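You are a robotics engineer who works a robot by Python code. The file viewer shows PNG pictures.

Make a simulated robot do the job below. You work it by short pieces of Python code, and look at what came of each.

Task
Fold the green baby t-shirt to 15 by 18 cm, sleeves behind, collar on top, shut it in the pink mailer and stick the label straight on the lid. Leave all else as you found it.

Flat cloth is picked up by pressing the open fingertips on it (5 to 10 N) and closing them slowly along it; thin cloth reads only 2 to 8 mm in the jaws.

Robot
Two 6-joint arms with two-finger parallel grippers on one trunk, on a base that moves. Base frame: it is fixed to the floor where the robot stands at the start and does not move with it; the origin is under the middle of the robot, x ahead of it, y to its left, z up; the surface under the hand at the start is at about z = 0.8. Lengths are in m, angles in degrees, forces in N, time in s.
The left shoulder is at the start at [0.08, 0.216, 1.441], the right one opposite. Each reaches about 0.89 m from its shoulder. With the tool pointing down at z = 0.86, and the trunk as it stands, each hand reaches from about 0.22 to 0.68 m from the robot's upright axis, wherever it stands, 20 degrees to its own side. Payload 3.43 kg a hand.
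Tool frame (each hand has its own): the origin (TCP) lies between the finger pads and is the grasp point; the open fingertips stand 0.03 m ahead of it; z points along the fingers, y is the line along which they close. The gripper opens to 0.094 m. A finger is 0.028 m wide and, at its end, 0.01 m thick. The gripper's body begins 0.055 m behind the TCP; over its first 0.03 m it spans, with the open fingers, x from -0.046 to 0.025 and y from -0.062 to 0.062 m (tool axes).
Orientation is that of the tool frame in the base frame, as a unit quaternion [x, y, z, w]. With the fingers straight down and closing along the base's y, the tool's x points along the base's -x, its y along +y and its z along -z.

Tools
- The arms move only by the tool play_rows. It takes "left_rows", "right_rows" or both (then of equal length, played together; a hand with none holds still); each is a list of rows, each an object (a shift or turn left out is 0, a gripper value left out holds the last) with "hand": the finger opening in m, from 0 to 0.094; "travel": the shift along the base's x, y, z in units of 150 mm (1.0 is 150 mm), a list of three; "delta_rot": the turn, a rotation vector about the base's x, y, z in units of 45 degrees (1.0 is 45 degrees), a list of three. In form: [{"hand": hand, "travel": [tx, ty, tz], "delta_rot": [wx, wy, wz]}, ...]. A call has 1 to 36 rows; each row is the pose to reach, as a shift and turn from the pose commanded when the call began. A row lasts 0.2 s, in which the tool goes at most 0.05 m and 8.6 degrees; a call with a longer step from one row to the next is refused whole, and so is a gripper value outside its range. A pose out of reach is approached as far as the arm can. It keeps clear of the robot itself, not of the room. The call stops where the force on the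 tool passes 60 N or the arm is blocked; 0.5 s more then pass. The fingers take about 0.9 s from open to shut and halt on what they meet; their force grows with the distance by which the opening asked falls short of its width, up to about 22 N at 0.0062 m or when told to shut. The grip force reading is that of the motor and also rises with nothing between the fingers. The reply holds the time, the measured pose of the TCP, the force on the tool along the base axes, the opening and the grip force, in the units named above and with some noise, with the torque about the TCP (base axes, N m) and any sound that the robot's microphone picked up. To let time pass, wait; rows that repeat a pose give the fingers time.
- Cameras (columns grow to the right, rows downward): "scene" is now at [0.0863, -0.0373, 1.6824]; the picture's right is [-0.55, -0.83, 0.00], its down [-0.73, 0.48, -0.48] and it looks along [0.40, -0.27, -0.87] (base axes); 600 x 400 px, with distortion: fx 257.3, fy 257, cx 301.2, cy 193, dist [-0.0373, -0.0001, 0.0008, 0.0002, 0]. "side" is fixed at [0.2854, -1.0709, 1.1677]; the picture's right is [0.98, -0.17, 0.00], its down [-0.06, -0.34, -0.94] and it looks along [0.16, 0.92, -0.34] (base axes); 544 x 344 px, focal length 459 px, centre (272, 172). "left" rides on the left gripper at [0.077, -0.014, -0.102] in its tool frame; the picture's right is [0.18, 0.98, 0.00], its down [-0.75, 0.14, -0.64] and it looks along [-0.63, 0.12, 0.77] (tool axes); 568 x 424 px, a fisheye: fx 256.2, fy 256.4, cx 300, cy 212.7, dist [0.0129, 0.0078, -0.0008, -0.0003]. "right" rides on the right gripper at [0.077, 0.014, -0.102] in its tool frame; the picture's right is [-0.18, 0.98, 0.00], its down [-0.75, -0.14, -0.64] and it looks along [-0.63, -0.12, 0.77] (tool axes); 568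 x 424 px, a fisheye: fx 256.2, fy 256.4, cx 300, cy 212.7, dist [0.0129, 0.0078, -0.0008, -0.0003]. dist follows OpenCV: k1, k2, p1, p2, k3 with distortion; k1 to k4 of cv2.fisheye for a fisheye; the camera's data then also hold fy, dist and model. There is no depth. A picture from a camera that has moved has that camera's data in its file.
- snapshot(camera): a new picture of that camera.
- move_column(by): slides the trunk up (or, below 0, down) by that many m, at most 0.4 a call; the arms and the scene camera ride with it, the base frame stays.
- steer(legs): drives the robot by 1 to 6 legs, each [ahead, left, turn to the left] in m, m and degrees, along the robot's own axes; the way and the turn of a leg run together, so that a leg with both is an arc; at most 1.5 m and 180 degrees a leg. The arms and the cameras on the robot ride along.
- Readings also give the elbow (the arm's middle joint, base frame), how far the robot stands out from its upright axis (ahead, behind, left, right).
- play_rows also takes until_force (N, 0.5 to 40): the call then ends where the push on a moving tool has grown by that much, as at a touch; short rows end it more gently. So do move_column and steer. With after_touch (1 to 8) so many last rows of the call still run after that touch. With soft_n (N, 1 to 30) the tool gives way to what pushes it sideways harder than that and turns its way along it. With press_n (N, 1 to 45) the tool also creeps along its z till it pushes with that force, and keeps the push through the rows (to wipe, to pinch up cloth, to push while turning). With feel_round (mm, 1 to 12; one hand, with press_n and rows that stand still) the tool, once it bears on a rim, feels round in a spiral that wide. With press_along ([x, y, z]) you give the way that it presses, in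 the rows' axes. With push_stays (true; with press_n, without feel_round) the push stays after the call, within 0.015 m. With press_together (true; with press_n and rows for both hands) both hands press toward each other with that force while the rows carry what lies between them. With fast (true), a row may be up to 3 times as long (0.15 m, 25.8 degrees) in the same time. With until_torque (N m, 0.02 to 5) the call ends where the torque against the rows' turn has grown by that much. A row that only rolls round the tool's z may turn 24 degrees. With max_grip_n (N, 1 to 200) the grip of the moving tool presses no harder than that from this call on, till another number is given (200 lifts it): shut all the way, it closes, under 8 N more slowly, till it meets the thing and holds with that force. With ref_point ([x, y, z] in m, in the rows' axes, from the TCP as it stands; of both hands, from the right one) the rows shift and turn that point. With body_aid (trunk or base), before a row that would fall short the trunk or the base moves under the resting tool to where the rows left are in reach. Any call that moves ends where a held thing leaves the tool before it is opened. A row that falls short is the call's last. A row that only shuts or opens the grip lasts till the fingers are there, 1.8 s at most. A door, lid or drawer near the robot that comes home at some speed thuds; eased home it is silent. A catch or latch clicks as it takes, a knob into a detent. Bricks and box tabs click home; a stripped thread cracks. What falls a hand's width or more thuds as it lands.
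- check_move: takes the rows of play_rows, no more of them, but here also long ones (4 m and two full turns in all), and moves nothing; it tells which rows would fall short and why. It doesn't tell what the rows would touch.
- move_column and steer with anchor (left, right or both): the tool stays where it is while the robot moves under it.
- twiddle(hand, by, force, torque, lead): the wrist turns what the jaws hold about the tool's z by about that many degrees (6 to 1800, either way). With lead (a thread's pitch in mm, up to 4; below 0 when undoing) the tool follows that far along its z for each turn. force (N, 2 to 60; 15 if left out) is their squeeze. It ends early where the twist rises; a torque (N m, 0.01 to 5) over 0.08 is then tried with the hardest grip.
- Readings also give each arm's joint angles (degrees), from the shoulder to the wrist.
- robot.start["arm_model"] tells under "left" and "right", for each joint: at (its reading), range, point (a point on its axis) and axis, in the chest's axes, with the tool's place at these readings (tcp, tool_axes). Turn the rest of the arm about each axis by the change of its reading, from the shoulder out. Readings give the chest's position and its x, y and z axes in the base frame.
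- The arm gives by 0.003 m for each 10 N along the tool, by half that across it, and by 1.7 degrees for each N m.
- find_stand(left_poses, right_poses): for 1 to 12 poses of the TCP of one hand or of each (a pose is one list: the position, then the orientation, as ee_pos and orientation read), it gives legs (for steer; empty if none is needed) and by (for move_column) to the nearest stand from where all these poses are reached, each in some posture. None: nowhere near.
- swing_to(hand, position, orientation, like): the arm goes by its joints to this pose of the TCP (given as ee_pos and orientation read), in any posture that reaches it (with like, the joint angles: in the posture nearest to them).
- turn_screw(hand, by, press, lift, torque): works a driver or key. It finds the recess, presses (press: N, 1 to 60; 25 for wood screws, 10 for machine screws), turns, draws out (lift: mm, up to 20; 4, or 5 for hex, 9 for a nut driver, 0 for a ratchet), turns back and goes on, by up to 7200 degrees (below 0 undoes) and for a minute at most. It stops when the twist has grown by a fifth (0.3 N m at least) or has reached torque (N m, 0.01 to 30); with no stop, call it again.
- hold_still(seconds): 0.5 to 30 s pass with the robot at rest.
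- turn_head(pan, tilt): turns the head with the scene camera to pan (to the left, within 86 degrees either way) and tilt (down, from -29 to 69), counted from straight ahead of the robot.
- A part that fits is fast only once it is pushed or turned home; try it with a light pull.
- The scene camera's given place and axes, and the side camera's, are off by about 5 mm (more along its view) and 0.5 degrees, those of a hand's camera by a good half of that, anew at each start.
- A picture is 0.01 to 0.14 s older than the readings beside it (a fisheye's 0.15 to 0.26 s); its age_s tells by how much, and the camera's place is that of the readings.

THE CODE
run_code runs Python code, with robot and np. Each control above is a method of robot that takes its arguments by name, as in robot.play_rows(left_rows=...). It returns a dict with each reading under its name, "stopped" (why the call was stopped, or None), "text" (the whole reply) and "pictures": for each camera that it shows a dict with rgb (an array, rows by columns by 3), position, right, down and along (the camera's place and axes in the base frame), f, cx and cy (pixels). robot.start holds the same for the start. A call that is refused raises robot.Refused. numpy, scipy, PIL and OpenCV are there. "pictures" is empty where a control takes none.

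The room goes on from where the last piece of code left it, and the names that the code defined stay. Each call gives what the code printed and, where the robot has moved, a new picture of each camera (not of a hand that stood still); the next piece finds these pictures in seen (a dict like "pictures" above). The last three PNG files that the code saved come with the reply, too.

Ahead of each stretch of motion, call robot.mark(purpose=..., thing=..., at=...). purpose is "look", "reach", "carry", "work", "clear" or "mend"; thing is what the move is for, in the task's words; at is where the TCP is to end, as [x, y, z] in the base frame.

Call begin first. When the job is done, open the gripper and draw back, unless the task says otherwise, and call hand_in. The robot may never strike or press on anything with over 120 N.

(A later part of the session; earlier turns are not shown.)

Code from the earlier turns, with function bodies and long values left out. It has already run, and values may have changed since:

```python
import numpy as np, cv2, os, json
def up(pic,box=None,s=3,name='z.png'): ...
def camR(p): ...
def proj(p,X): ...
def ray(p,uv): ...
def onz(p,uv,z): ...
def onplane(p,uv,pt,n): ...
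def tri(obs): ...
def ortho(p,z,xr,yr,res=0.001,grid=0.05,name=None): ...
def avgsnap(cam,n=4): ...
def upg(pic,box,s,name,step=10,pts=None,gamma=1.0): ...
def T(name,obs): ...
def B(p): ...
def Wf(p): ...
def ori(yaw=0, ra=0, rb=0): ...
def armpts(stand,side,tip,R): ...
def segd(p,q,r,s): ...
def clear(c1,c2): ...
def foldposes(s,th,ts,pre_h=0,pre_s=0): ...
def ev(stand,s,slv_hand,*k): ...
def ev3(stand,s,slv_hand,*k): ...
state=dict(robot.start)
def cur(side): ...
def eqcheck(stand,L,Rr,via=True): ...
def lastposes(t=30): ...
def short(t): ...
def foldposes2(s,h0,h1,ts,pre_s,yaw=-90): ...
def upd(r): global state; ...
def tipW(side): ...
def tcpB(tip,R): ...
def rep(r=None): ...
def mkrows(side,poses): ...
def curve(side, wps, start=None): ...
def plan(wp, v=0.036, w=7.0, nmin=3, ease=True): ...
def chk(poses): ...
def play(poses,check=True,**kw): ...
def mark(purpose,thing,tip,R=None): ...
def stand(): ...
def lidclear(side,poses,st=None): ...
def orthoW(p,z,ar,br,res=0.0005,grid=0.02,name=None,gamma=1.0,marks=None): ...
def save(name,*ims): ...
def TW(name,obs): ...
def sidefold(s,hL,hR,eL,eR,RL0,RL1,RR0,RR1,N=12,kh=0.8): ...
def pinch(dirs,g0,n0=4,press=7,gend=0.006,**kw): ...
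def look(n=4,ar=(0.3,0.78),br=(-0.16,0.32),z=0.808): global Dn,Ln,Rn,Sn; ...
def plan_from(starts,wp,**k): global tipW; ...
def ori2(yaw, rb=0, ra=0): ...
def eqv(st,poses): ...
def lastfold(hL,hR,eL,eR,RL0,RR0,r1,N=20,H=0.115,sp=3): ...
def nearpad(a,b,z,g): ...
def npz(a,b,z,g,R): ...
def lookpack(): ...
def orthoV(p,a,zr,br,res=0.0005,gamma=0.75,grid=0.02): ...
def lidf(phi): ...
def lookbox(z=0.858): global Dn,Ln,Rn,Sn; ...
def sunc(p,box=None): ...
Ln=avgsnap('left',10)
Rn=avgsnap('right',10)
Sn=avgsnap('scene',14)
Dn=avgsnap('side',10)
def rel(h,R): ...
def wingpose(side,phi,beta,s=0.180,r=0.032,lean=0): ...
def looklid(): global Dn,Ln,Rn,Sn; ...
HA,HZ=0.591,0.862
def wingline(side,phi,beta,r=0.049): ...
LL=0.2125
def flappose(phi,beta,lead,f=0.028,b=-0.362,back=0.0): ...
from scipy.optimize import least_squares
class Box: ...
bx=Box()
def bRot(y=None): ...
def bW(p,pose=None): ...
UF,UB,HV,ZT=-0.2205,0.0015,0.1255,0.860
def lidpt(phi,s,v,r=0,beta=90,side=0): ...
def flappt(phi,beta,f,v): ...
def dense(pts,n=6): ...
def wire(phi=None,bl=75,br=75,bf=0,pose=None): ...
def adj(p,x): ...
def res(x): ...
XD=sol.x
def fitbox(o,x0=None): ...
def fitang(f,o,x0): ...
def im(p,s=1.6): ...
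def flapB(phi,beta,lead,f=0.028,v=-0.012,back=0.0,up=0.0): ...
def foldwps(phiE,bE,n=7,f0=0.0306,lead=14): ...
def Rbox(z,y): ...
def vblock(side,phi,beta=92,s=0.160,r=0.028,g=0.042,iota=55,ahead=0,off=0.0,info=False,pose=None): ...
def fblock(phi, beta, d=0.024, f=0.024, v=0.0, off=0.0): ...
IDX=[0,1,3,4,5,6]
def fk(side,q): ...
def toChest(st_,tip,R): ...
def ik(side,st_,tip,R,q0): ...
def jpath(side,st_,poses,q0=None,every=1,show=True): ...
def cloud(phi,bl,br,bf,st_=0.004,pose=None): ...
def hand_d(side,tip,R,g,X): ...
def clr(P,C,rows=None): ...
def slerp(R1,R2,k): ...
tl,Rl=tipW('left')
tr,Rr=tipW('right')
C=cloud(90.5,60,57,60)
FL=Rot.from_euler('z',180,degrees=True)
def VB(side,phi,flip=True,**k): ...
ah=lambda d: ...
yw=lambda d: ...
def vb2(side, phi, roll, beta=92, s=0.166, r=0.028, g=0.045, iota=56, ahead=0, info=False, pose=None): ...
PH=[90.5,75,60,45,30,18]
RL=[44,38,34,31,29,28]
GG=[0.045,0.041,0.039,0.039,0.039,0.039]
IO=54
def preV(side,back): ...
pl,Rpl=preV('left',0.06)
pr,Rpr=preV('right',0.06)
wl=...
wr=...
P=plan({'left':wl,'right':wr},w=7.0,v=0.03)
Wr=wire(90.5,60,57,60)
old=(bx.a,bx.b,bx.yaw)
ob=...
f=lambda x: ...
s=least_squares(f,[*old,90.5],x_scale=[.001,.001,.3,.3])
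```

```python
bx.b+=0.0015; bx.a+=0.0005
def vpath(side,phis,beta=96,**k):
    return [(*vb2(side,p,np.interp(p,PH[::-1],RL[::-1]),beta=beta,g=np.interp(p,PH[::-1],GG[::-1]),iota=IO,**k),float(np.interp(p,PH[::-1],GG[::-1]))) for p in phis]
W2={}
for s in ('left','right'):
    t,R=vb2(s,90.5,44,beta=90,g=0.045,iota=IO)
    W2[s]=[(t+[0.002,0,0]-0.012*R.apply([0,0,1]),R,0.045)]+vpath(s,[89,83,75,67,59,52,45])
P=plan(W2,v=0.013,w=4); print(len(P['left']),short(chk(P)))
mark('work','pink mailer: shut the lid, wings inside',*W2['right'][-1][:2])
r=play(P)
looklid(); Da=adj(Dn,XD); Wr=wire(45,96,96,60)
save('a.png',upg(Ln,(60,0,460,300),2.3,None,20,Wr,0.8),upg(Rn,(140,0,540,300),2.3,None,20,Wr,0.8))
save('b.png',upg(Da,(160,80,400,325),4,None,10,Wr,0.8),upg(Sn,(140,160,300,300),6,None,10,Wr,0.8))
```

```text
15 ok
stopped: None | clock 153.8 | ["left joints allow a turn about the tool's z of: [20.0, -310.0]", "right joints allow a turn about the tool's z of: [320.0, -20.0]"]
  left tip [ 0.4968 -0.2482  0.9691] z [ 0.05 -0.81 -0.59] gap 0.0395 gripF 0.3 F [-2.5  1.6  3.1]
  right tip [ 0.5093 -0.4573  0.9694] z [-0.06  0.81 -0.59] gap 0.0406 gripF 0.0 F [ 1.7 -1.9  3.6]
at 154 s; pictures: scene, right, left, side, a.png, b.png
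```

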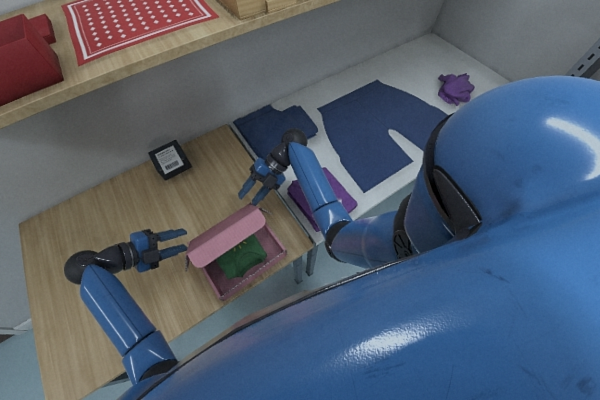

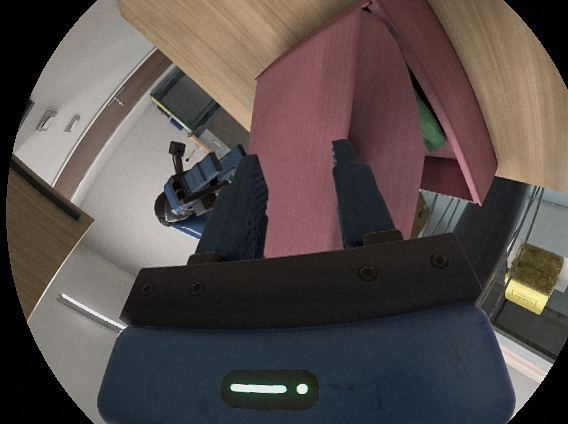

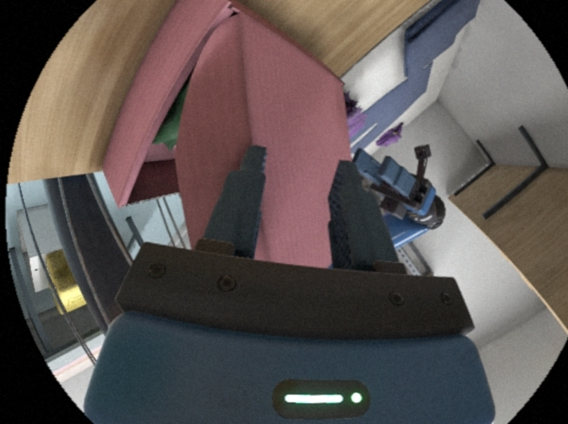

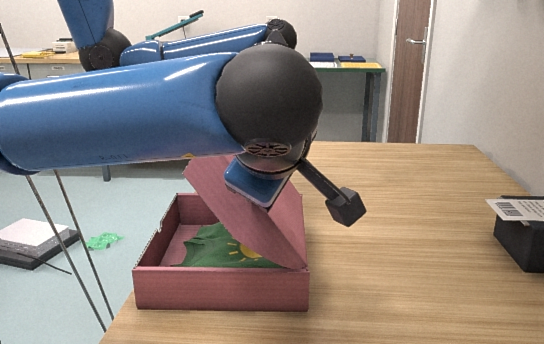

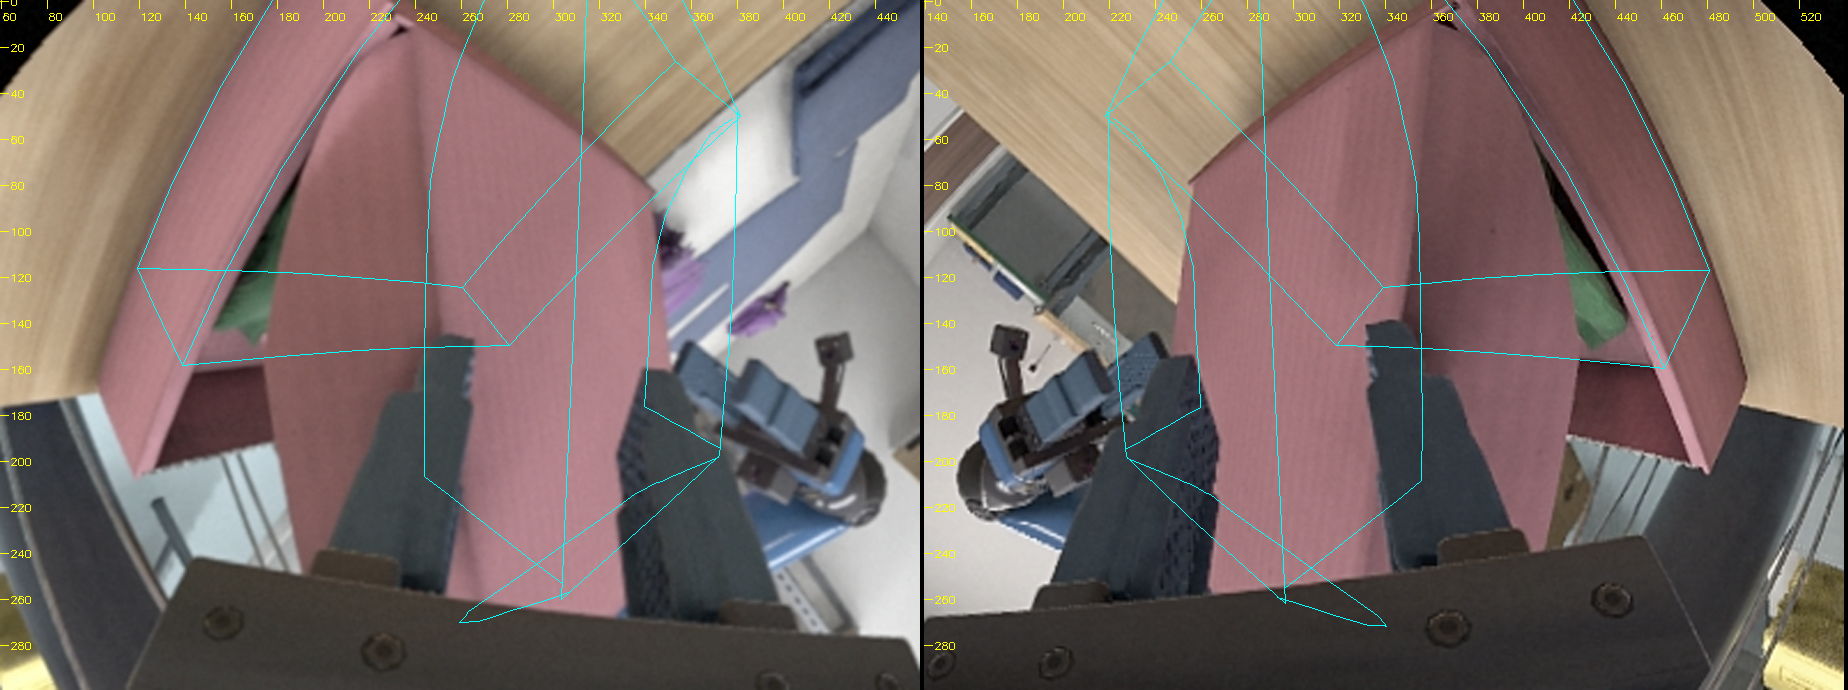

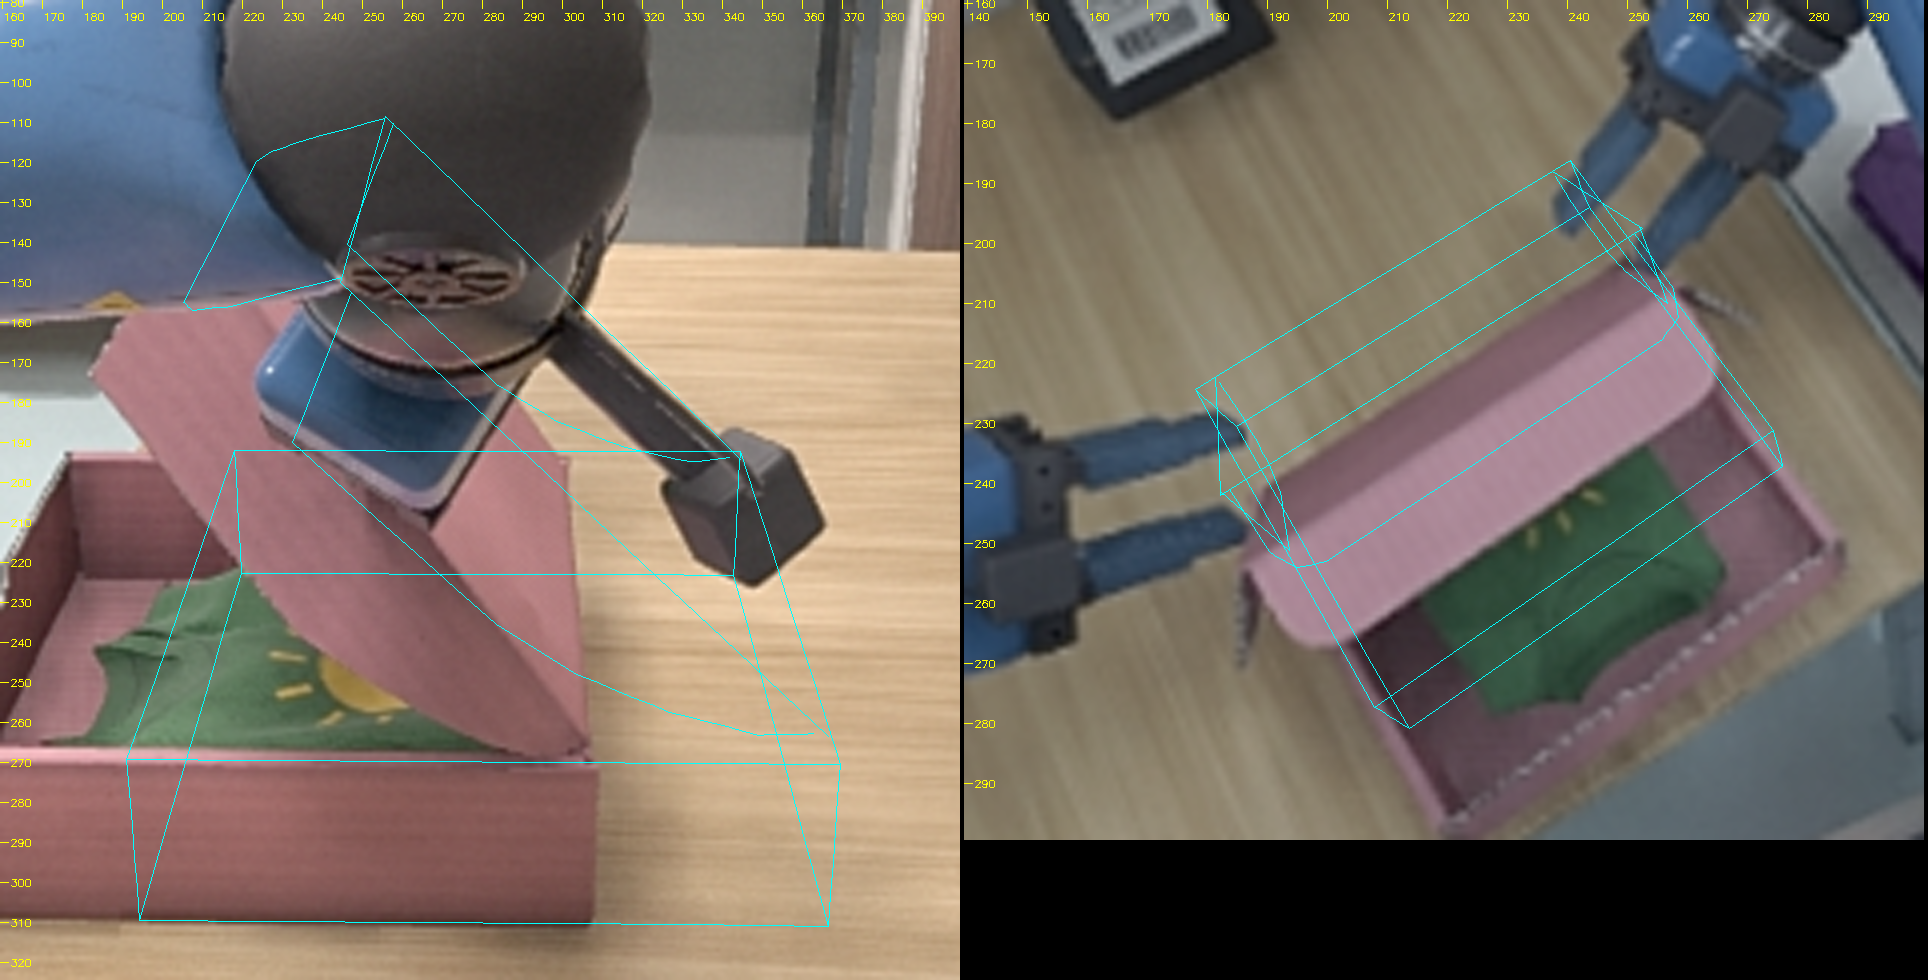

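```python
save('a.png',upg(Ln,(80,0,400,280),3,None,10,None,0.7),upg(Rn,(220,0,520,280),3,None,10,None,0.65))
save('b.png',upg(Da,(120,140,330,325),5,None,10,None,0.8),upg(Sn,(160,180,300,310),6.2,None,10,None,0.8))
```

```text
at 154 s; pictures: a.png, b.png
```

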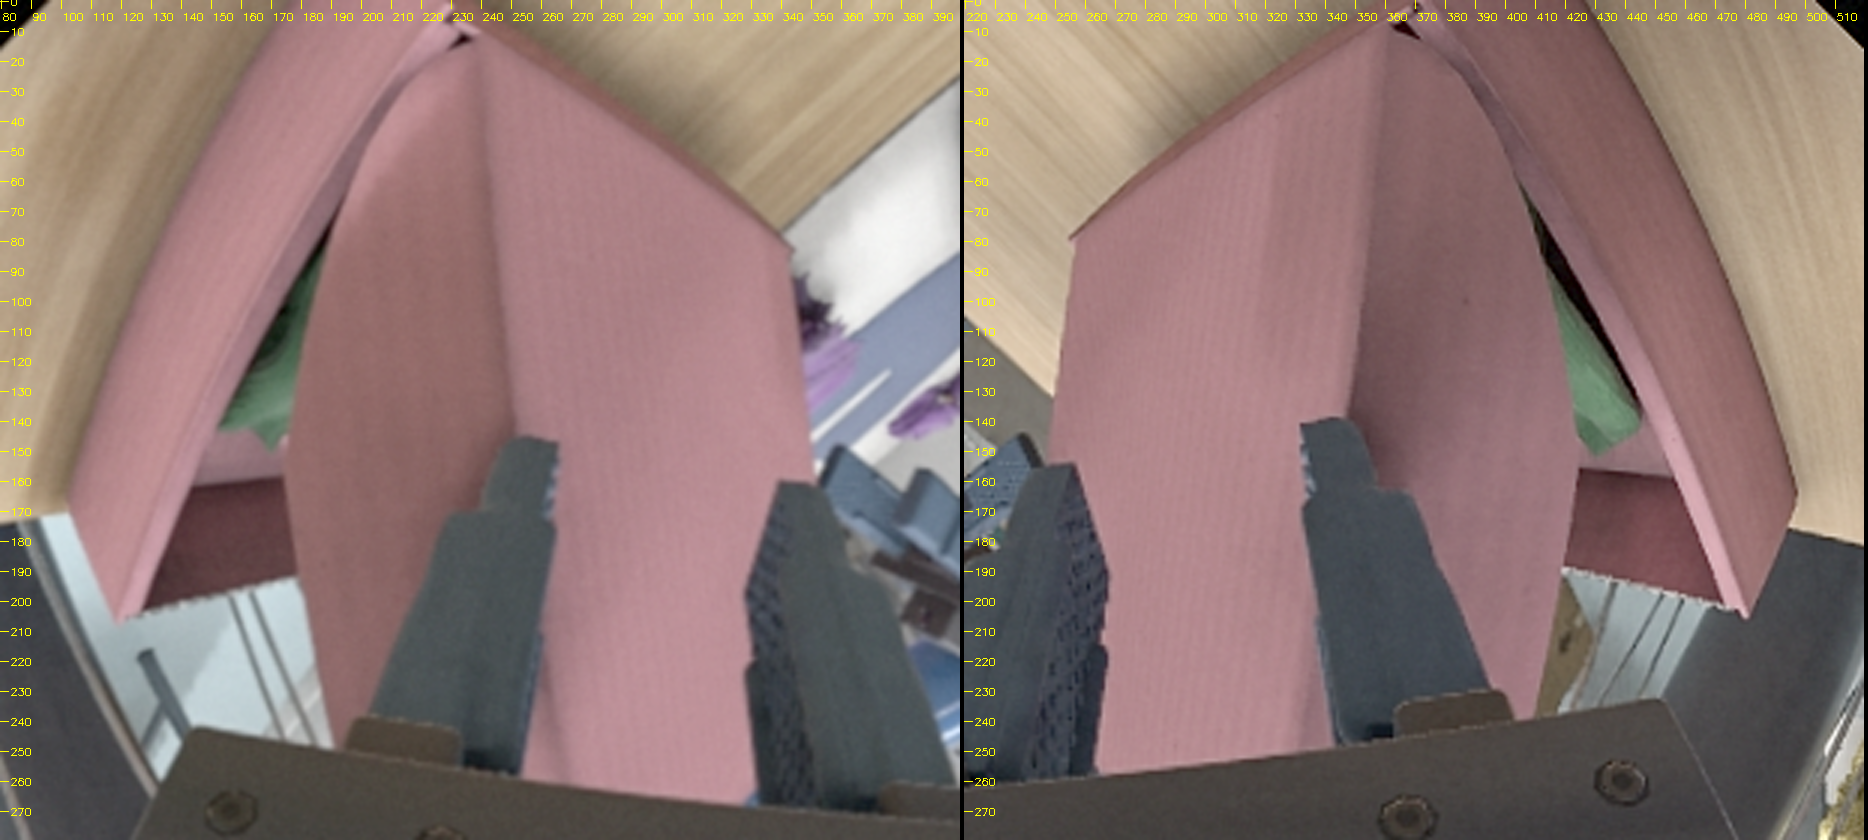

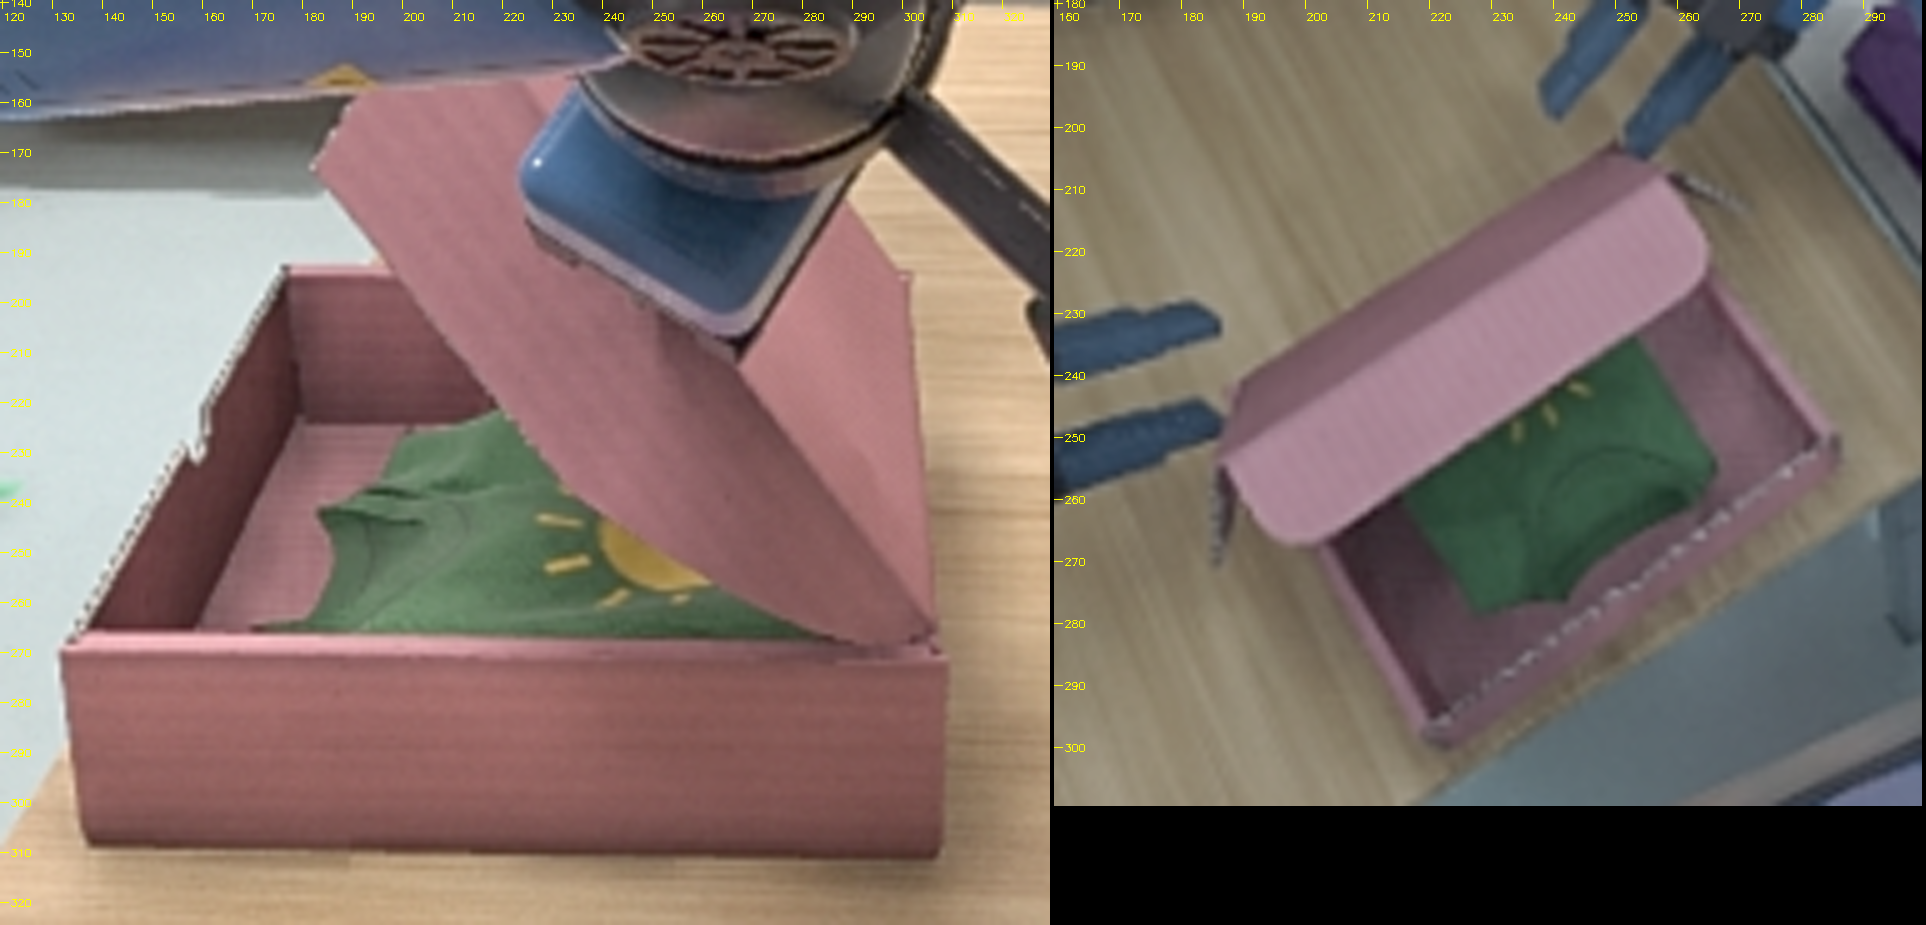

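```python
fitbox([(Da,[UF,-HV,ZT],(131.3,269)),(Da,[UB,-HV,ZT],(309.3,271)),(Da,[UF,-HV,.8],(136.5,309)),(Da,[UB,-HV,.8],(307.5,311)),(Da,[UF,HV,ZT],(176,192.5)),(Da,[UB,HV,ZT],(302,193.5)),
        (Ln,[UF,HV,ZT],(118,207)),(Ln,[UB,-HV,ZT],(344.5,83)),(Rn,[UF,-HV,ZT],(480.5,206)),(Rn,[UB,HV,ZT],(254,79.5))])
x=fitang(lambda x:lidpt(x[0],.187,-.1125,.049,x[1],-1),[(Da,(182,172.5)),(Sn,(271,213.5))],[55,58])
x2=fitang(lambda x:lidpt(x[0],.187,.1125,.049,x[1],1),[(Sn,(185.5,271))],[55,58])
fitang(lambda x:lidpt(x[0],LL,.1125),[(Sn,(186.5,254))],[55]); fitang(lambda x:lidpt(x[0],LL,-.1125),[(Sn,(258,207))],[55])
Wr=wire(52,60,58,60)
save('a.png',upg(Ln,(80,0,400,280),3,None,10,Wr,0.7),upg(Rn,(220,0,520,280),3,None,10,Wr,0.65))
save('b.png',upg(Da,(120,140,330,325),5,None,10,Wr,0.8),upg(Sn,(160,180,300,310),6.2,None,10,Wr,0.8))
for s in ('left','right'):
    t,R=tipW(s); g=state[s+'_finger_gap']
    for ph_ in (50,52,54):
      es,n=lidf(ph_)
      for sn in (1,-1):
        pts=np.array([t+R.apply([u,sn*(g/2+k),0]) for u in (-.011,.011) for k in (0,.01)]); q=bRot().inv().apply(pts-[bx.a,bx.b,HZ]); i=np.argmax(q@n)
        print(s,ph_,sn,'s %.3f v %.4f n %.4f'%(q[i]@es,q[i,1],q[i]@n),end=' | ')
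      print()
```

```text
box [ 0.5481 -0.3516  2.8941] [ 0.5 -0.2 -0.3 -0.2  0.5 -0.3  0.5  0.2  1.2 -0.6  0.9 -0.9  2.5 -0.3
  0.7  1.2 -1.6  2.7 -0.3  3.3]
[55.2329 69.8864] [1.7 1.  0.2 1. ]
[52.1344 48.2055] [0. 0.]
[53.7925] [ 0.5 -0.4]
[54.5279] [ 2.4 -1.5]
left 50 1 s 0.125 v 0.0926 n -0.0460 | left 50 -1 s 0.115 v 0.1174 n -0.0043 | 
left 52 1 s 0.127 v 0.0926 n -0.0416 | left 52 -1 s 0.115 v 0.1174 n -0.0003 | 
left 54 1 s 0.128 v 0.0926 n -0.0372 | left 54 -1 s 0.115 v 0.1174 n 0.0038 | 
right 50 1 s 0.114 v -0.1159 n -0.0057 | right 50 -1 s 0.124 v -0.0901 n -0.0479 | 
right 52 1 s 0.114 v -0.1159 n -0.0017 | right 52 -1 s 0.126 v -0.0901 n -0.0435 | 
right 54 1 s 0.114 v -0.1159 n 0.0023 | right 54 -1 s 0.127 v -0.0901 n -0.0391 |
at 154 s; pictures: a.png, b.png
```

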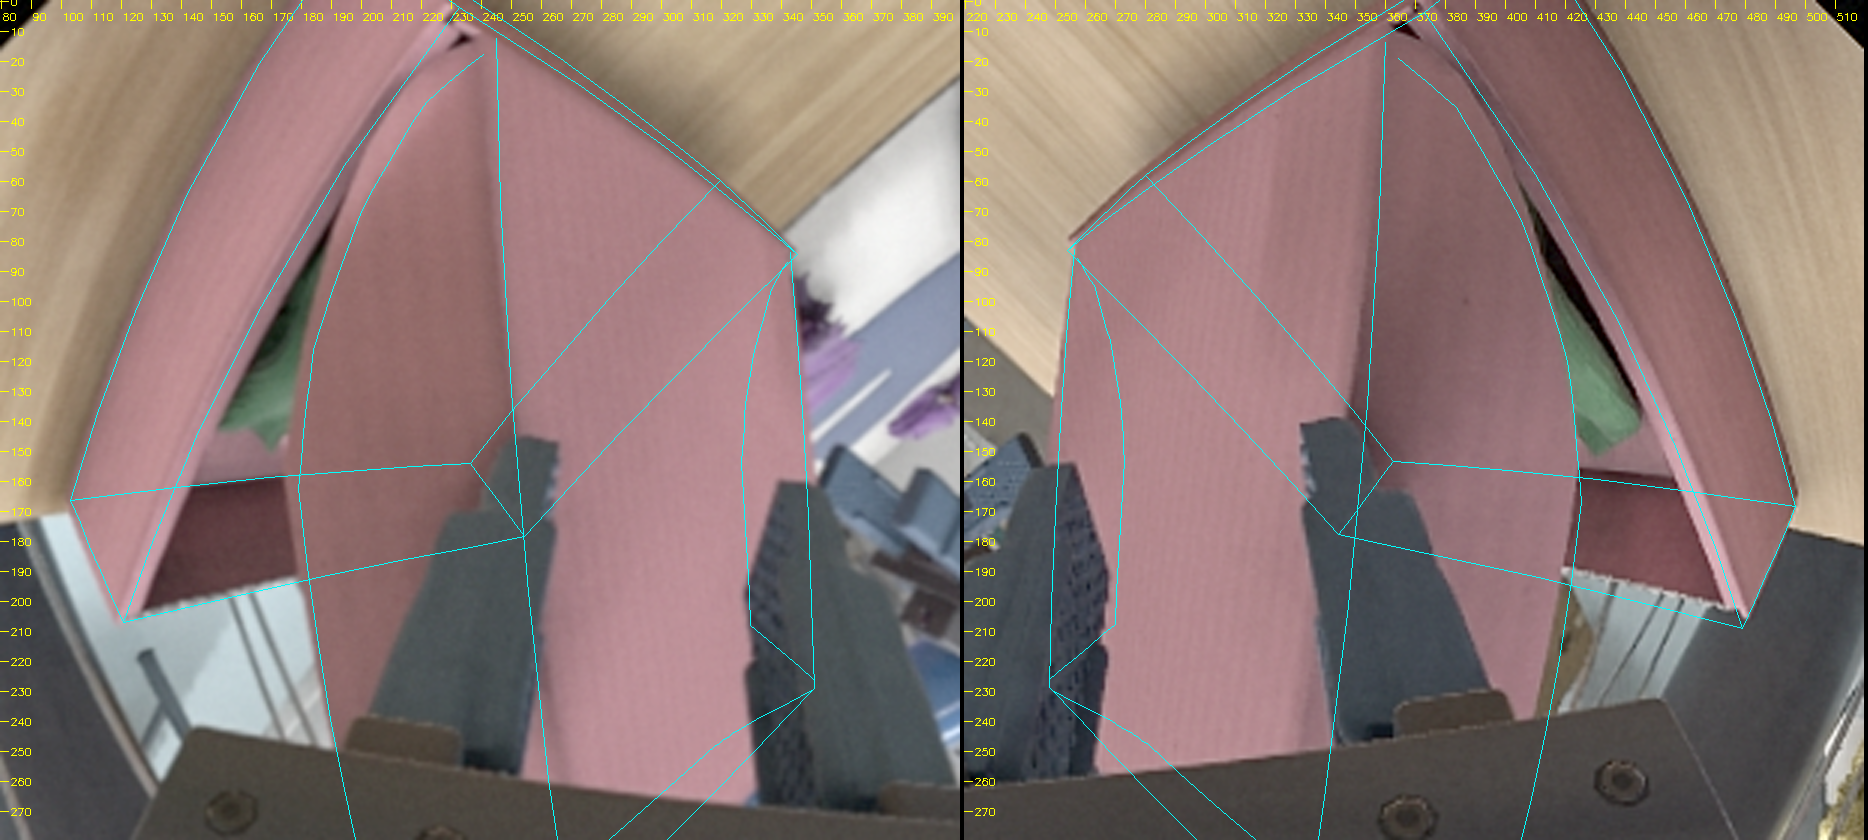

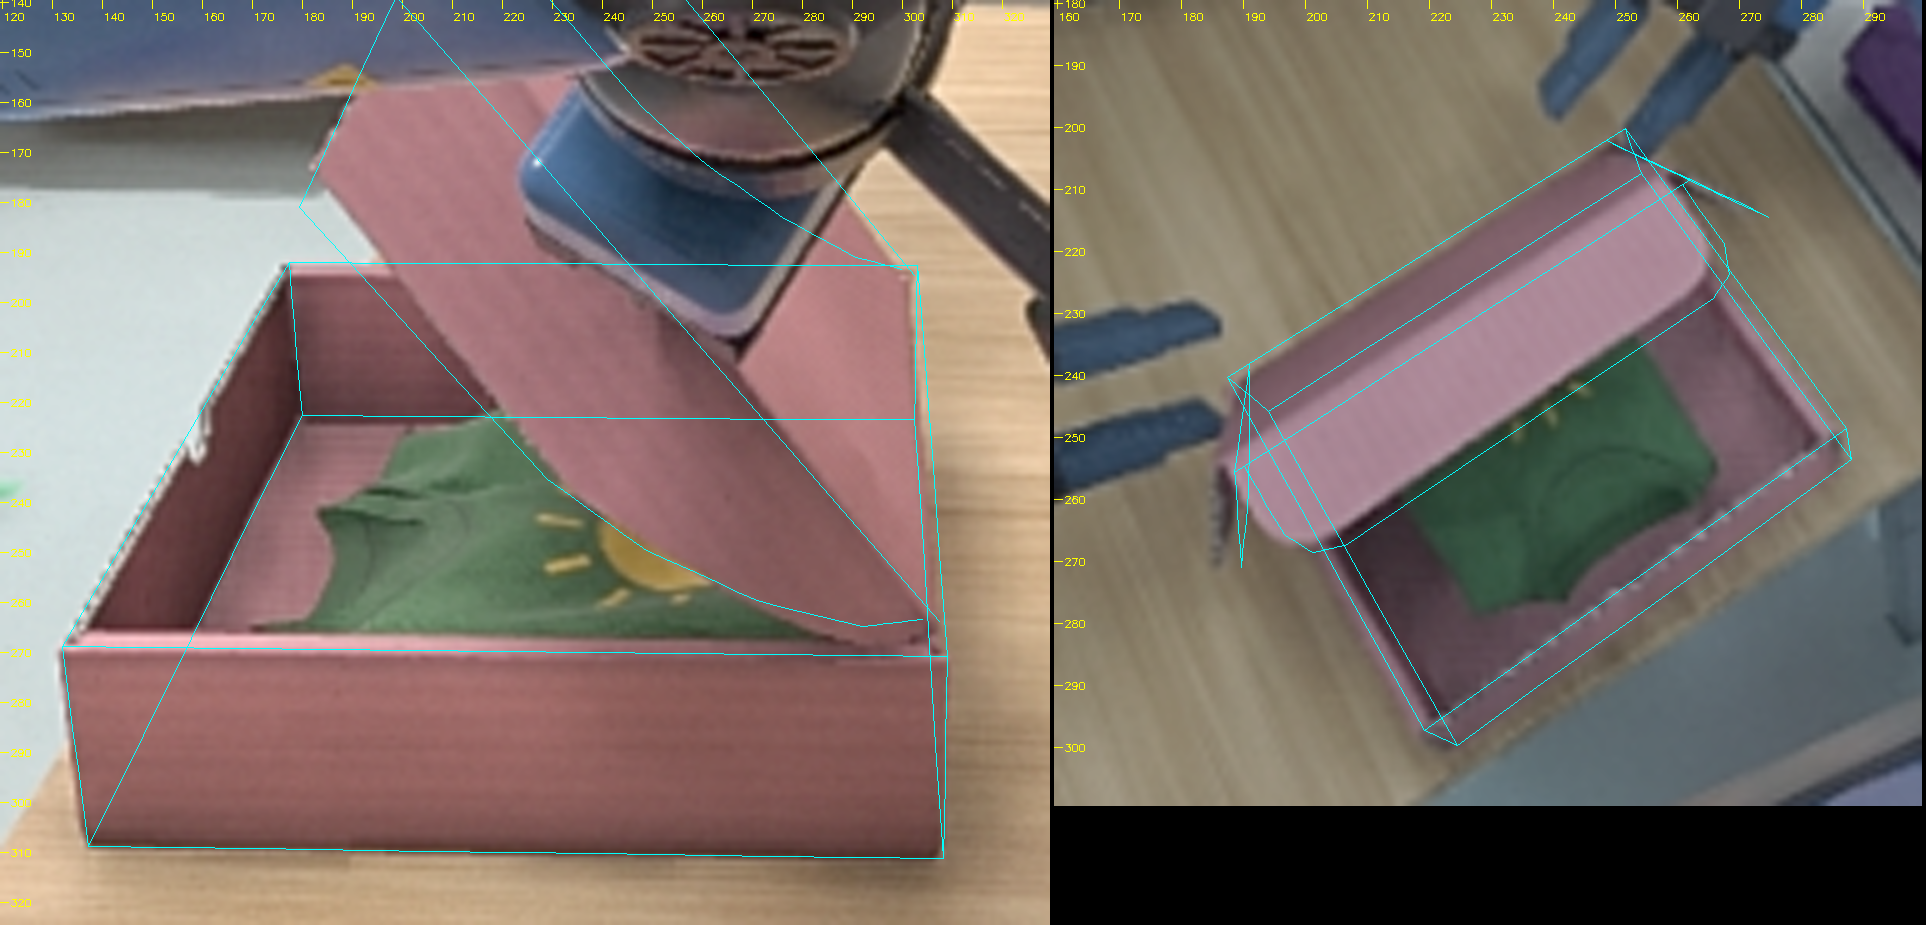

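```python
Dh=adj(avgsnap('side',10),XD); Lh=avgsnap('left',10); Rh=avgsnap('right',10)
upg(Dh,(235,225,320,285),14,'a.png',5,None,0.8)
save('b.png',upg(Lh,(165,0,255,100),10,None,5,None,0.75),upg(Rh,(345,0,435,100),10,None,5,None,0.6))
```

```text
at 154 s; pictures: a.png, b.png
```

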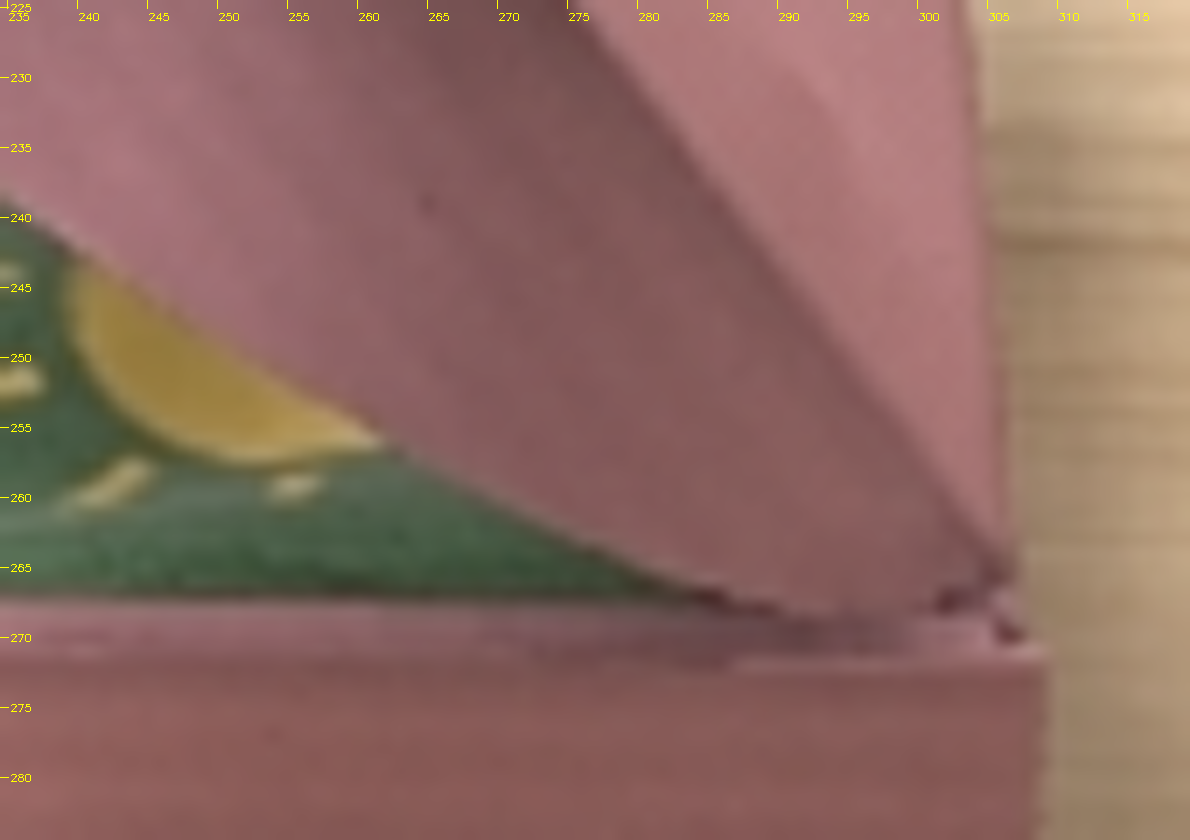

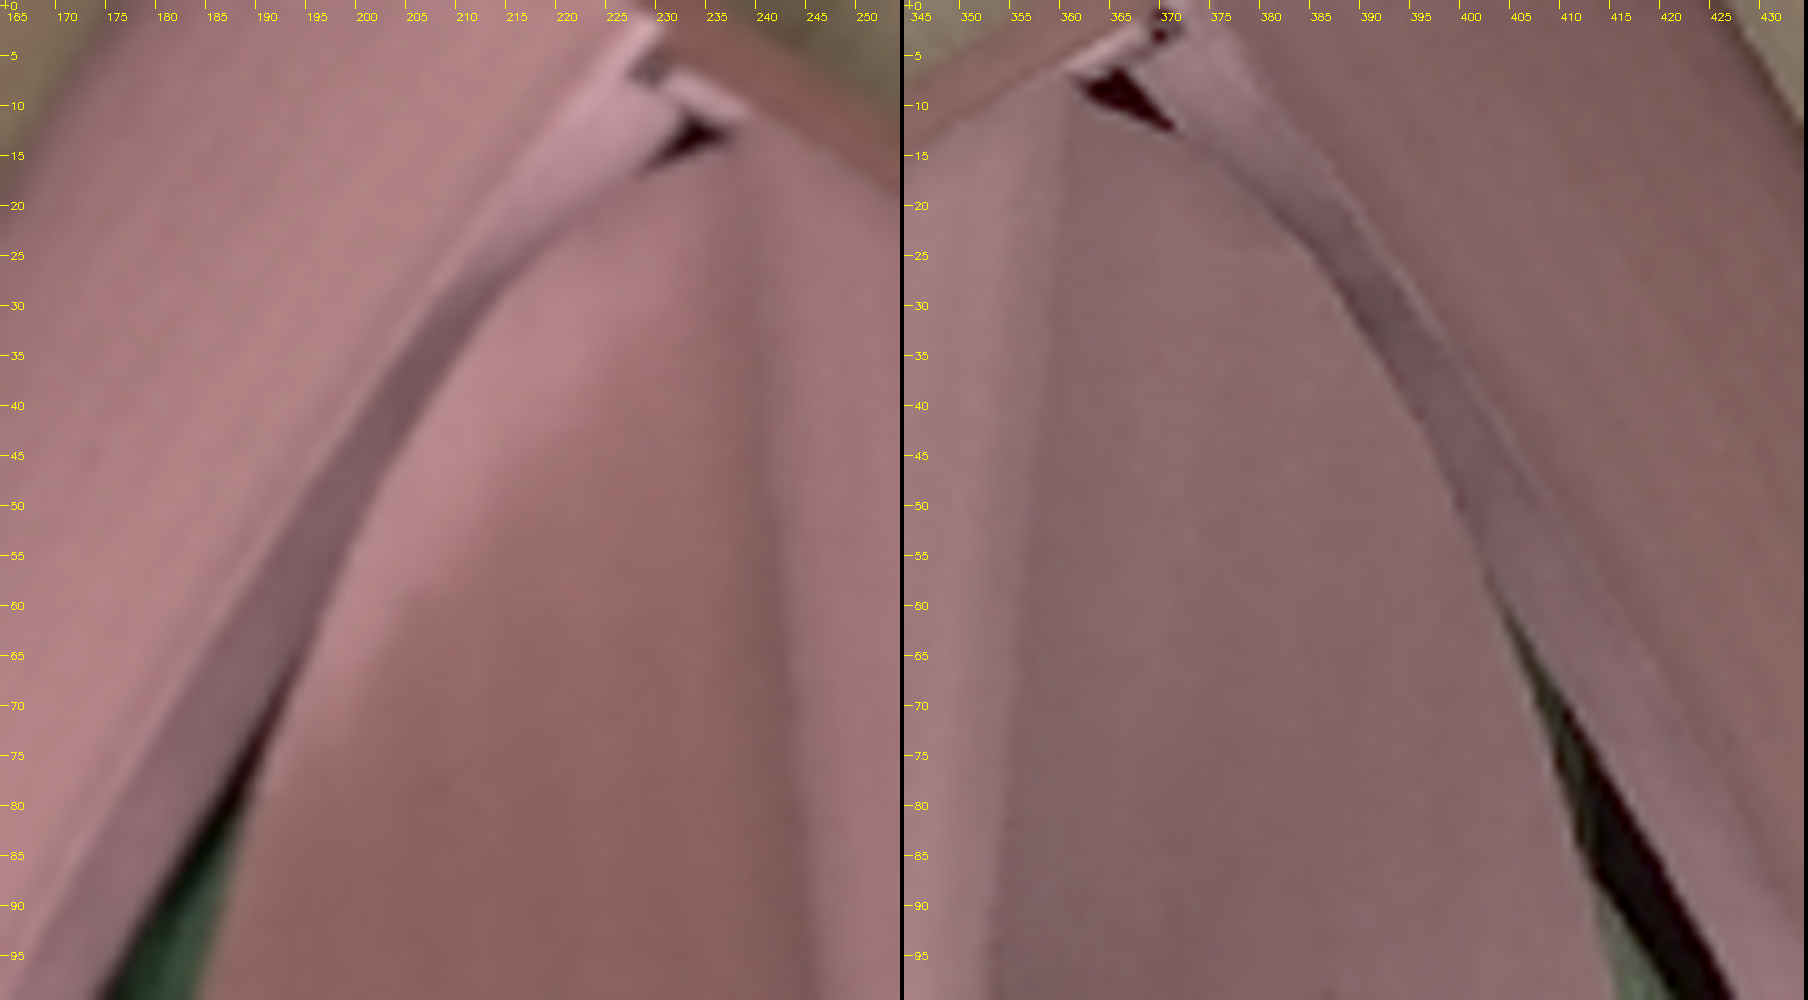

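```python
def wing_un(p,uvs,phi,beta,sd,dz=0,v0=.1125):
    es,n=lidf(phi); b=np.radians(beta); w=np.cos(b)*np.array([0,sd,0.])+np.sin(b)*n; wo=np.sin(b)*np.array([0,sd,0.])-np.cos(b)*n; O=np.array([0,sd*v0,HZ+dz])+0.0015*wo; out=[]
    o=bRot().inv().apply(Wf(p['position'])-[bx.a,bx.b,0])
    for uv in uvs:
        d=bRot().inv().apply(Wf(ray(p,uv)[0])-Wf([0,0,0])); X=o+d*((O-o)@wo)/(d@wo); out.append([(X-O)@es,(X-O)@w,X[0],X[1],X[2]])
    return np.array(out)
np.set_printoptions(suppress=True,precision=4,linewidth=160)
uvD=[(305,266.5),(301,268),(296,268.7),(291,268.3),(285,266.7),(275,262.8),(262,256),(250,249),(235,238.5),(182,172.5)]
uvR=[(362,8),(371,12.5),(380,20),(386,26),(393,37),(399,49),(404,61),(409,76),(413,90),(422,140)]
uvL=[(236,13),(228,17),(220,22),(213,29),(205,42),(199,54),(193,68),(189,80),(184,97),(174,150)]
for be_ in (57,):
    print(wing_un(Dh,uvD,53.8,be_,-1)); print(wing_un(Rh,uvR,53.8,be_,-1)); print(wing_un(Lh,uvL,53.8,60,1))
print(proj(Dh,B(bW([[-0.015,-.1255,ZT],[-0.015,-.1175,ZT],[-0.015,-.1175,ZT+.002],[0,-.1125,HZ]]))))
print(proj(Rh,B(bW([[u,-v,ZT] for v in (.1255,.1175) for u in (0,-0.02,-0.04)]))))
print(proj(Lh,B(bW([[u,v,ZT] for v in (.1255,.1175) for u in (0,-0.02,-0.04)]))))
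```

```text
[[ 0.0006  0.005  -0.0031 -0.1165  0.8605]
 [ 0.0033  0.0103 -0.0082 -0.1194  0.86  ]
 [ 0.0076  0.0158 -0.0145 -0.1224  0.8608]
 [ 0.013   0.0204 -0.0208 -0.1249  0.8629]
 [ 0.0204  0.0249 -0.0282 -0.1273  0.8666]
 [ 0.0336  0.0314 -0.0404 -0.1308  0.8741]
 [ 0.0521  0.0382 -0.0559 -0.1346  0.8856]
 [ 0.0693  0.0438 -0.0699 -0.1376  0.8967]
 [ 0.0919  0.0493 -0.087  -0.1406  0.9123]
 [ 0.1916  0.0464 -0.1439 -0.139   0.9941]]
[[-0.004   0.0011  0.0023 -0.1144  0.8587]
 [-0.0012  0.0072 -0.0035 -0.1177  0.8579]
 [ 0.0039  0.0134 -0.0107 -0.121   0.859 ]
 [ 0.008   0.0175 -0.0159 -0.1233  0.8603]
 [ 0.0157  0.0224 -0.0237 -0.1259  0.8641]
 [ 0.024   0.0266 -0.0315 -0.1282  0.8687]
 [ 0.0321  0.0302 -0.0387 -0.1302  0.8734]
 [ 0.042   0.0339 -0.0471 -0.1322  0.8795]
 [ 0.051   0.0371 -0.0546 -0.134   0.8853]
 [ 0.0822  0.0458 -0.0789 -0.1387  0.9062]]
[[ 0.0006  0.0057 -0.0038  0.1167  0.86  ]
 [ 0.003   0.0112 -0.009   0.1194  0.8591]
 [ 0.0061  0.0168 -0.0147  0.1222  0.8588]
 [ 0.0108  0.0217 -0.0209  0.1246  0.8601]
 [ 0.02    0.0273 -0.0303  0.1275  0.8646]
 [ 0.0283  0.0316 -0.0382  0.1296  0.8691]
 [ 0.0377  0.036  -0.0468  0.1318  0.8745]
 [ 0.0457  0.0391 -0.0537  0.1333  0.8794]
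 [ 0.0568  0.0431 -0.063   0.1353  0.8863]
 [ 0.0904  0.0529 -0.0898  0.1403  0.9083]]
[[295.6474 270.607 ]
 [295.5508 267.1344]
 [295.5664 265.7525]
 [307.3807 263.7647]]
[[374.2967   5.2746]
 [392.039   29.861 ]
 [407.8397  53.992 ]
 [366.1636   9.6672]
 [383.6014  33.2193]
 [399.2665  56.3703]]
[[230.9919   3.5791]
 [212.8309  27.4308]
 [196.48    51.0377]
 [238.6742   8.2124]
 [220.8792  31.0717]
 [204.7327  53.7188]]
at 154 s; pictures: none, as the robot has not moved
```

```python
WS=np.array([0.0,0.003,0.008,0.02,0.034,0.052,0.069,0.092,0.189,0.208]); WRr=np.array([0.004,0.010,0.017,0.025,0.0315,0.038,0.044,0.049,0.049,0.0])
def cage(side,phi,beta,gam=70,g=0.092,e=0.010,s=0.166,out=0.0,theta=None,pose=None,info=False,lift=0.0):
    sg=1 if side=='left' else -1; es,n=lidf(phi); ev=np.array([0,sg,0.]); b=np.radians(beta)
    Ev=0.049*np.cos(b)+0.0015*np.sin(b); En=0.049*np.sin(b)-0.0015*np.cos(b)
    th=np.radians(theta) if theta is not None else np.arctan2(e,g)+np.arcsin((En+0.0015)/np.hypot(g,e))
    y=np.cos(th)*ev+np.sin(th)*n; q=-np.sin(th)*ev+np.cos(th)*n; G=np.radians(gam); z=np.cos(G)*q-np.sin(G)*es
    qm=0.0115*np.sin(G)
    c=Ev*ev+En*n-g/2*y+(e-qm)*q+s*es+out*ev
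    top=c-g/2*y+qm*q; c=c-n*(top@n+0.0015+lift)
    if info: print(side,phi,beta,'theta %.1f d %.3f'%(np.degrees(th),-top@ev),'z',z.round(2))
    return bW(c+[0,sg*0.1125,HZ],pose),bRot(None if pose is None else pose[2])*Rbox(z,y*sg)*FL
for s in ('left','right'):
    for gam in (60,70,80):
        t,R=cage(s,66,58,gam,info=True); print('   rot',np.degrees((R*tipW(s)[1].inv()).magnitude()).round(),t,ik(s,stand(),t,R,state[s+'_joint angles'])[0][IDX].round())
    for ph_,da in ((66,0),(52,0.02),(38,0.05),(28,0.06)):
        t,R=cage(s,ph_,92,75,pose=(bx.a+da,bx.b,bx.yaw),info=True); print('   ',t,ik(s,stand(),t,R,state[s+'_joint angles'])[0][IDX].round())
```

```text
left 66 58 theta 33.4 d 0.055 z [-0.03 -0.28 -0.96]
   rot 38.0 [ 0.4614 -0.2545  1.0073] [  -8.    8.  116.   19. -121. -128.]
left 66 58 theta 33.4 d 0.055 z [ 0.12 -0.19 -0.97]
   rot 44.0 [ 0.462  -0.254   1.0076] [ -12.    4.  122.    9. -116. -128.]
left 66 58 theta 33.4 d 0.055 z [ 0.27 -0.1  -0.96]
   rot 51.0 [ 0.4624 -0.2537  1.0078] [ -18.   -0.  126.   -1. -109. -126.]
left 66 92 theta 39.3 d 0.078 z [ 0.21 -0.16 -0.96]
    [ 0.4594 -0.2786  1.0059] [ -19.    2.  124.    4. -111. -118.]
left 52 92 theta 39.3 d 0.078 z [ 0.44 -0.16 -0.88]
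    [ 0.4471 -0.2802  0.9811] [ -24.  -11.  128.   -3.  -90. -117.]
left 38 92 theta 39.3 d 0.078 z [ 0.64 -0.16 -0.75]
    [ 0.4518 -0.2815  0.9492] [ -29.  -19.  123.  -14.  -65. -111.]
left 28 92 theta 39.3 d 0.078 z [ 0.76 -0.16 -0.63]
    [ 0.4489 -0.2821  0.9231] [-34. -24. 117. -27. -48. -98.]
right 66 58 theta 33.4 d 0.055 z [-0.03  0.28 -0.96]
   rot 38.0 [ 0.4716 -0.4569  1.0073] [  -7.   11.  112.   19. -122. -136.]
right 66 58 theta 33.4 d 0.055 z [ 0.12  0.19 -0.97]
   rot 44.0 [ 0.4723 -0.4573  1.0076] [ -11.    6.  119.   11. -117. -136.]
right 66 58 theta 33.4 d 0.055 z [ 0.27  0.1  -0.96]
   rot 51.0 [ 0.4727 -0.4576  1.0078] [ -15.    2.  124.    2. -109. -135.]
right 66 92 theta 39.3 d 0.078 z [ 0.21  0.16 -0.96]
    [ 0.4672 -0.4332  1.0059] [ -16.    3.  122.    7. -111. -127.]
right 52 92 theta 39.3 d 0.078 z [ 0.44  0.16 -0.88]
    [ 0.4549 -0.4348  0.9811] [ -19.  -10.  127.    2.  -90. -128.]
right 38 92 theta 39.3 d 0.078 z [ 0.64  0.16 -0.75]
    [ 0.4596 -0.4361  0.9492] [ -21.  -19.  123.   -2.  -63. -127.]
right 28 92 theta 39.3 d 0.078 z [ 0.76  0.16 -0.63]
    [ 0.4567 -0.4367  0.9231] [ -24.  -24.  117.   -9.  -42. -122.]
at 154 s; pictures: none, as the robot has not moved
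```

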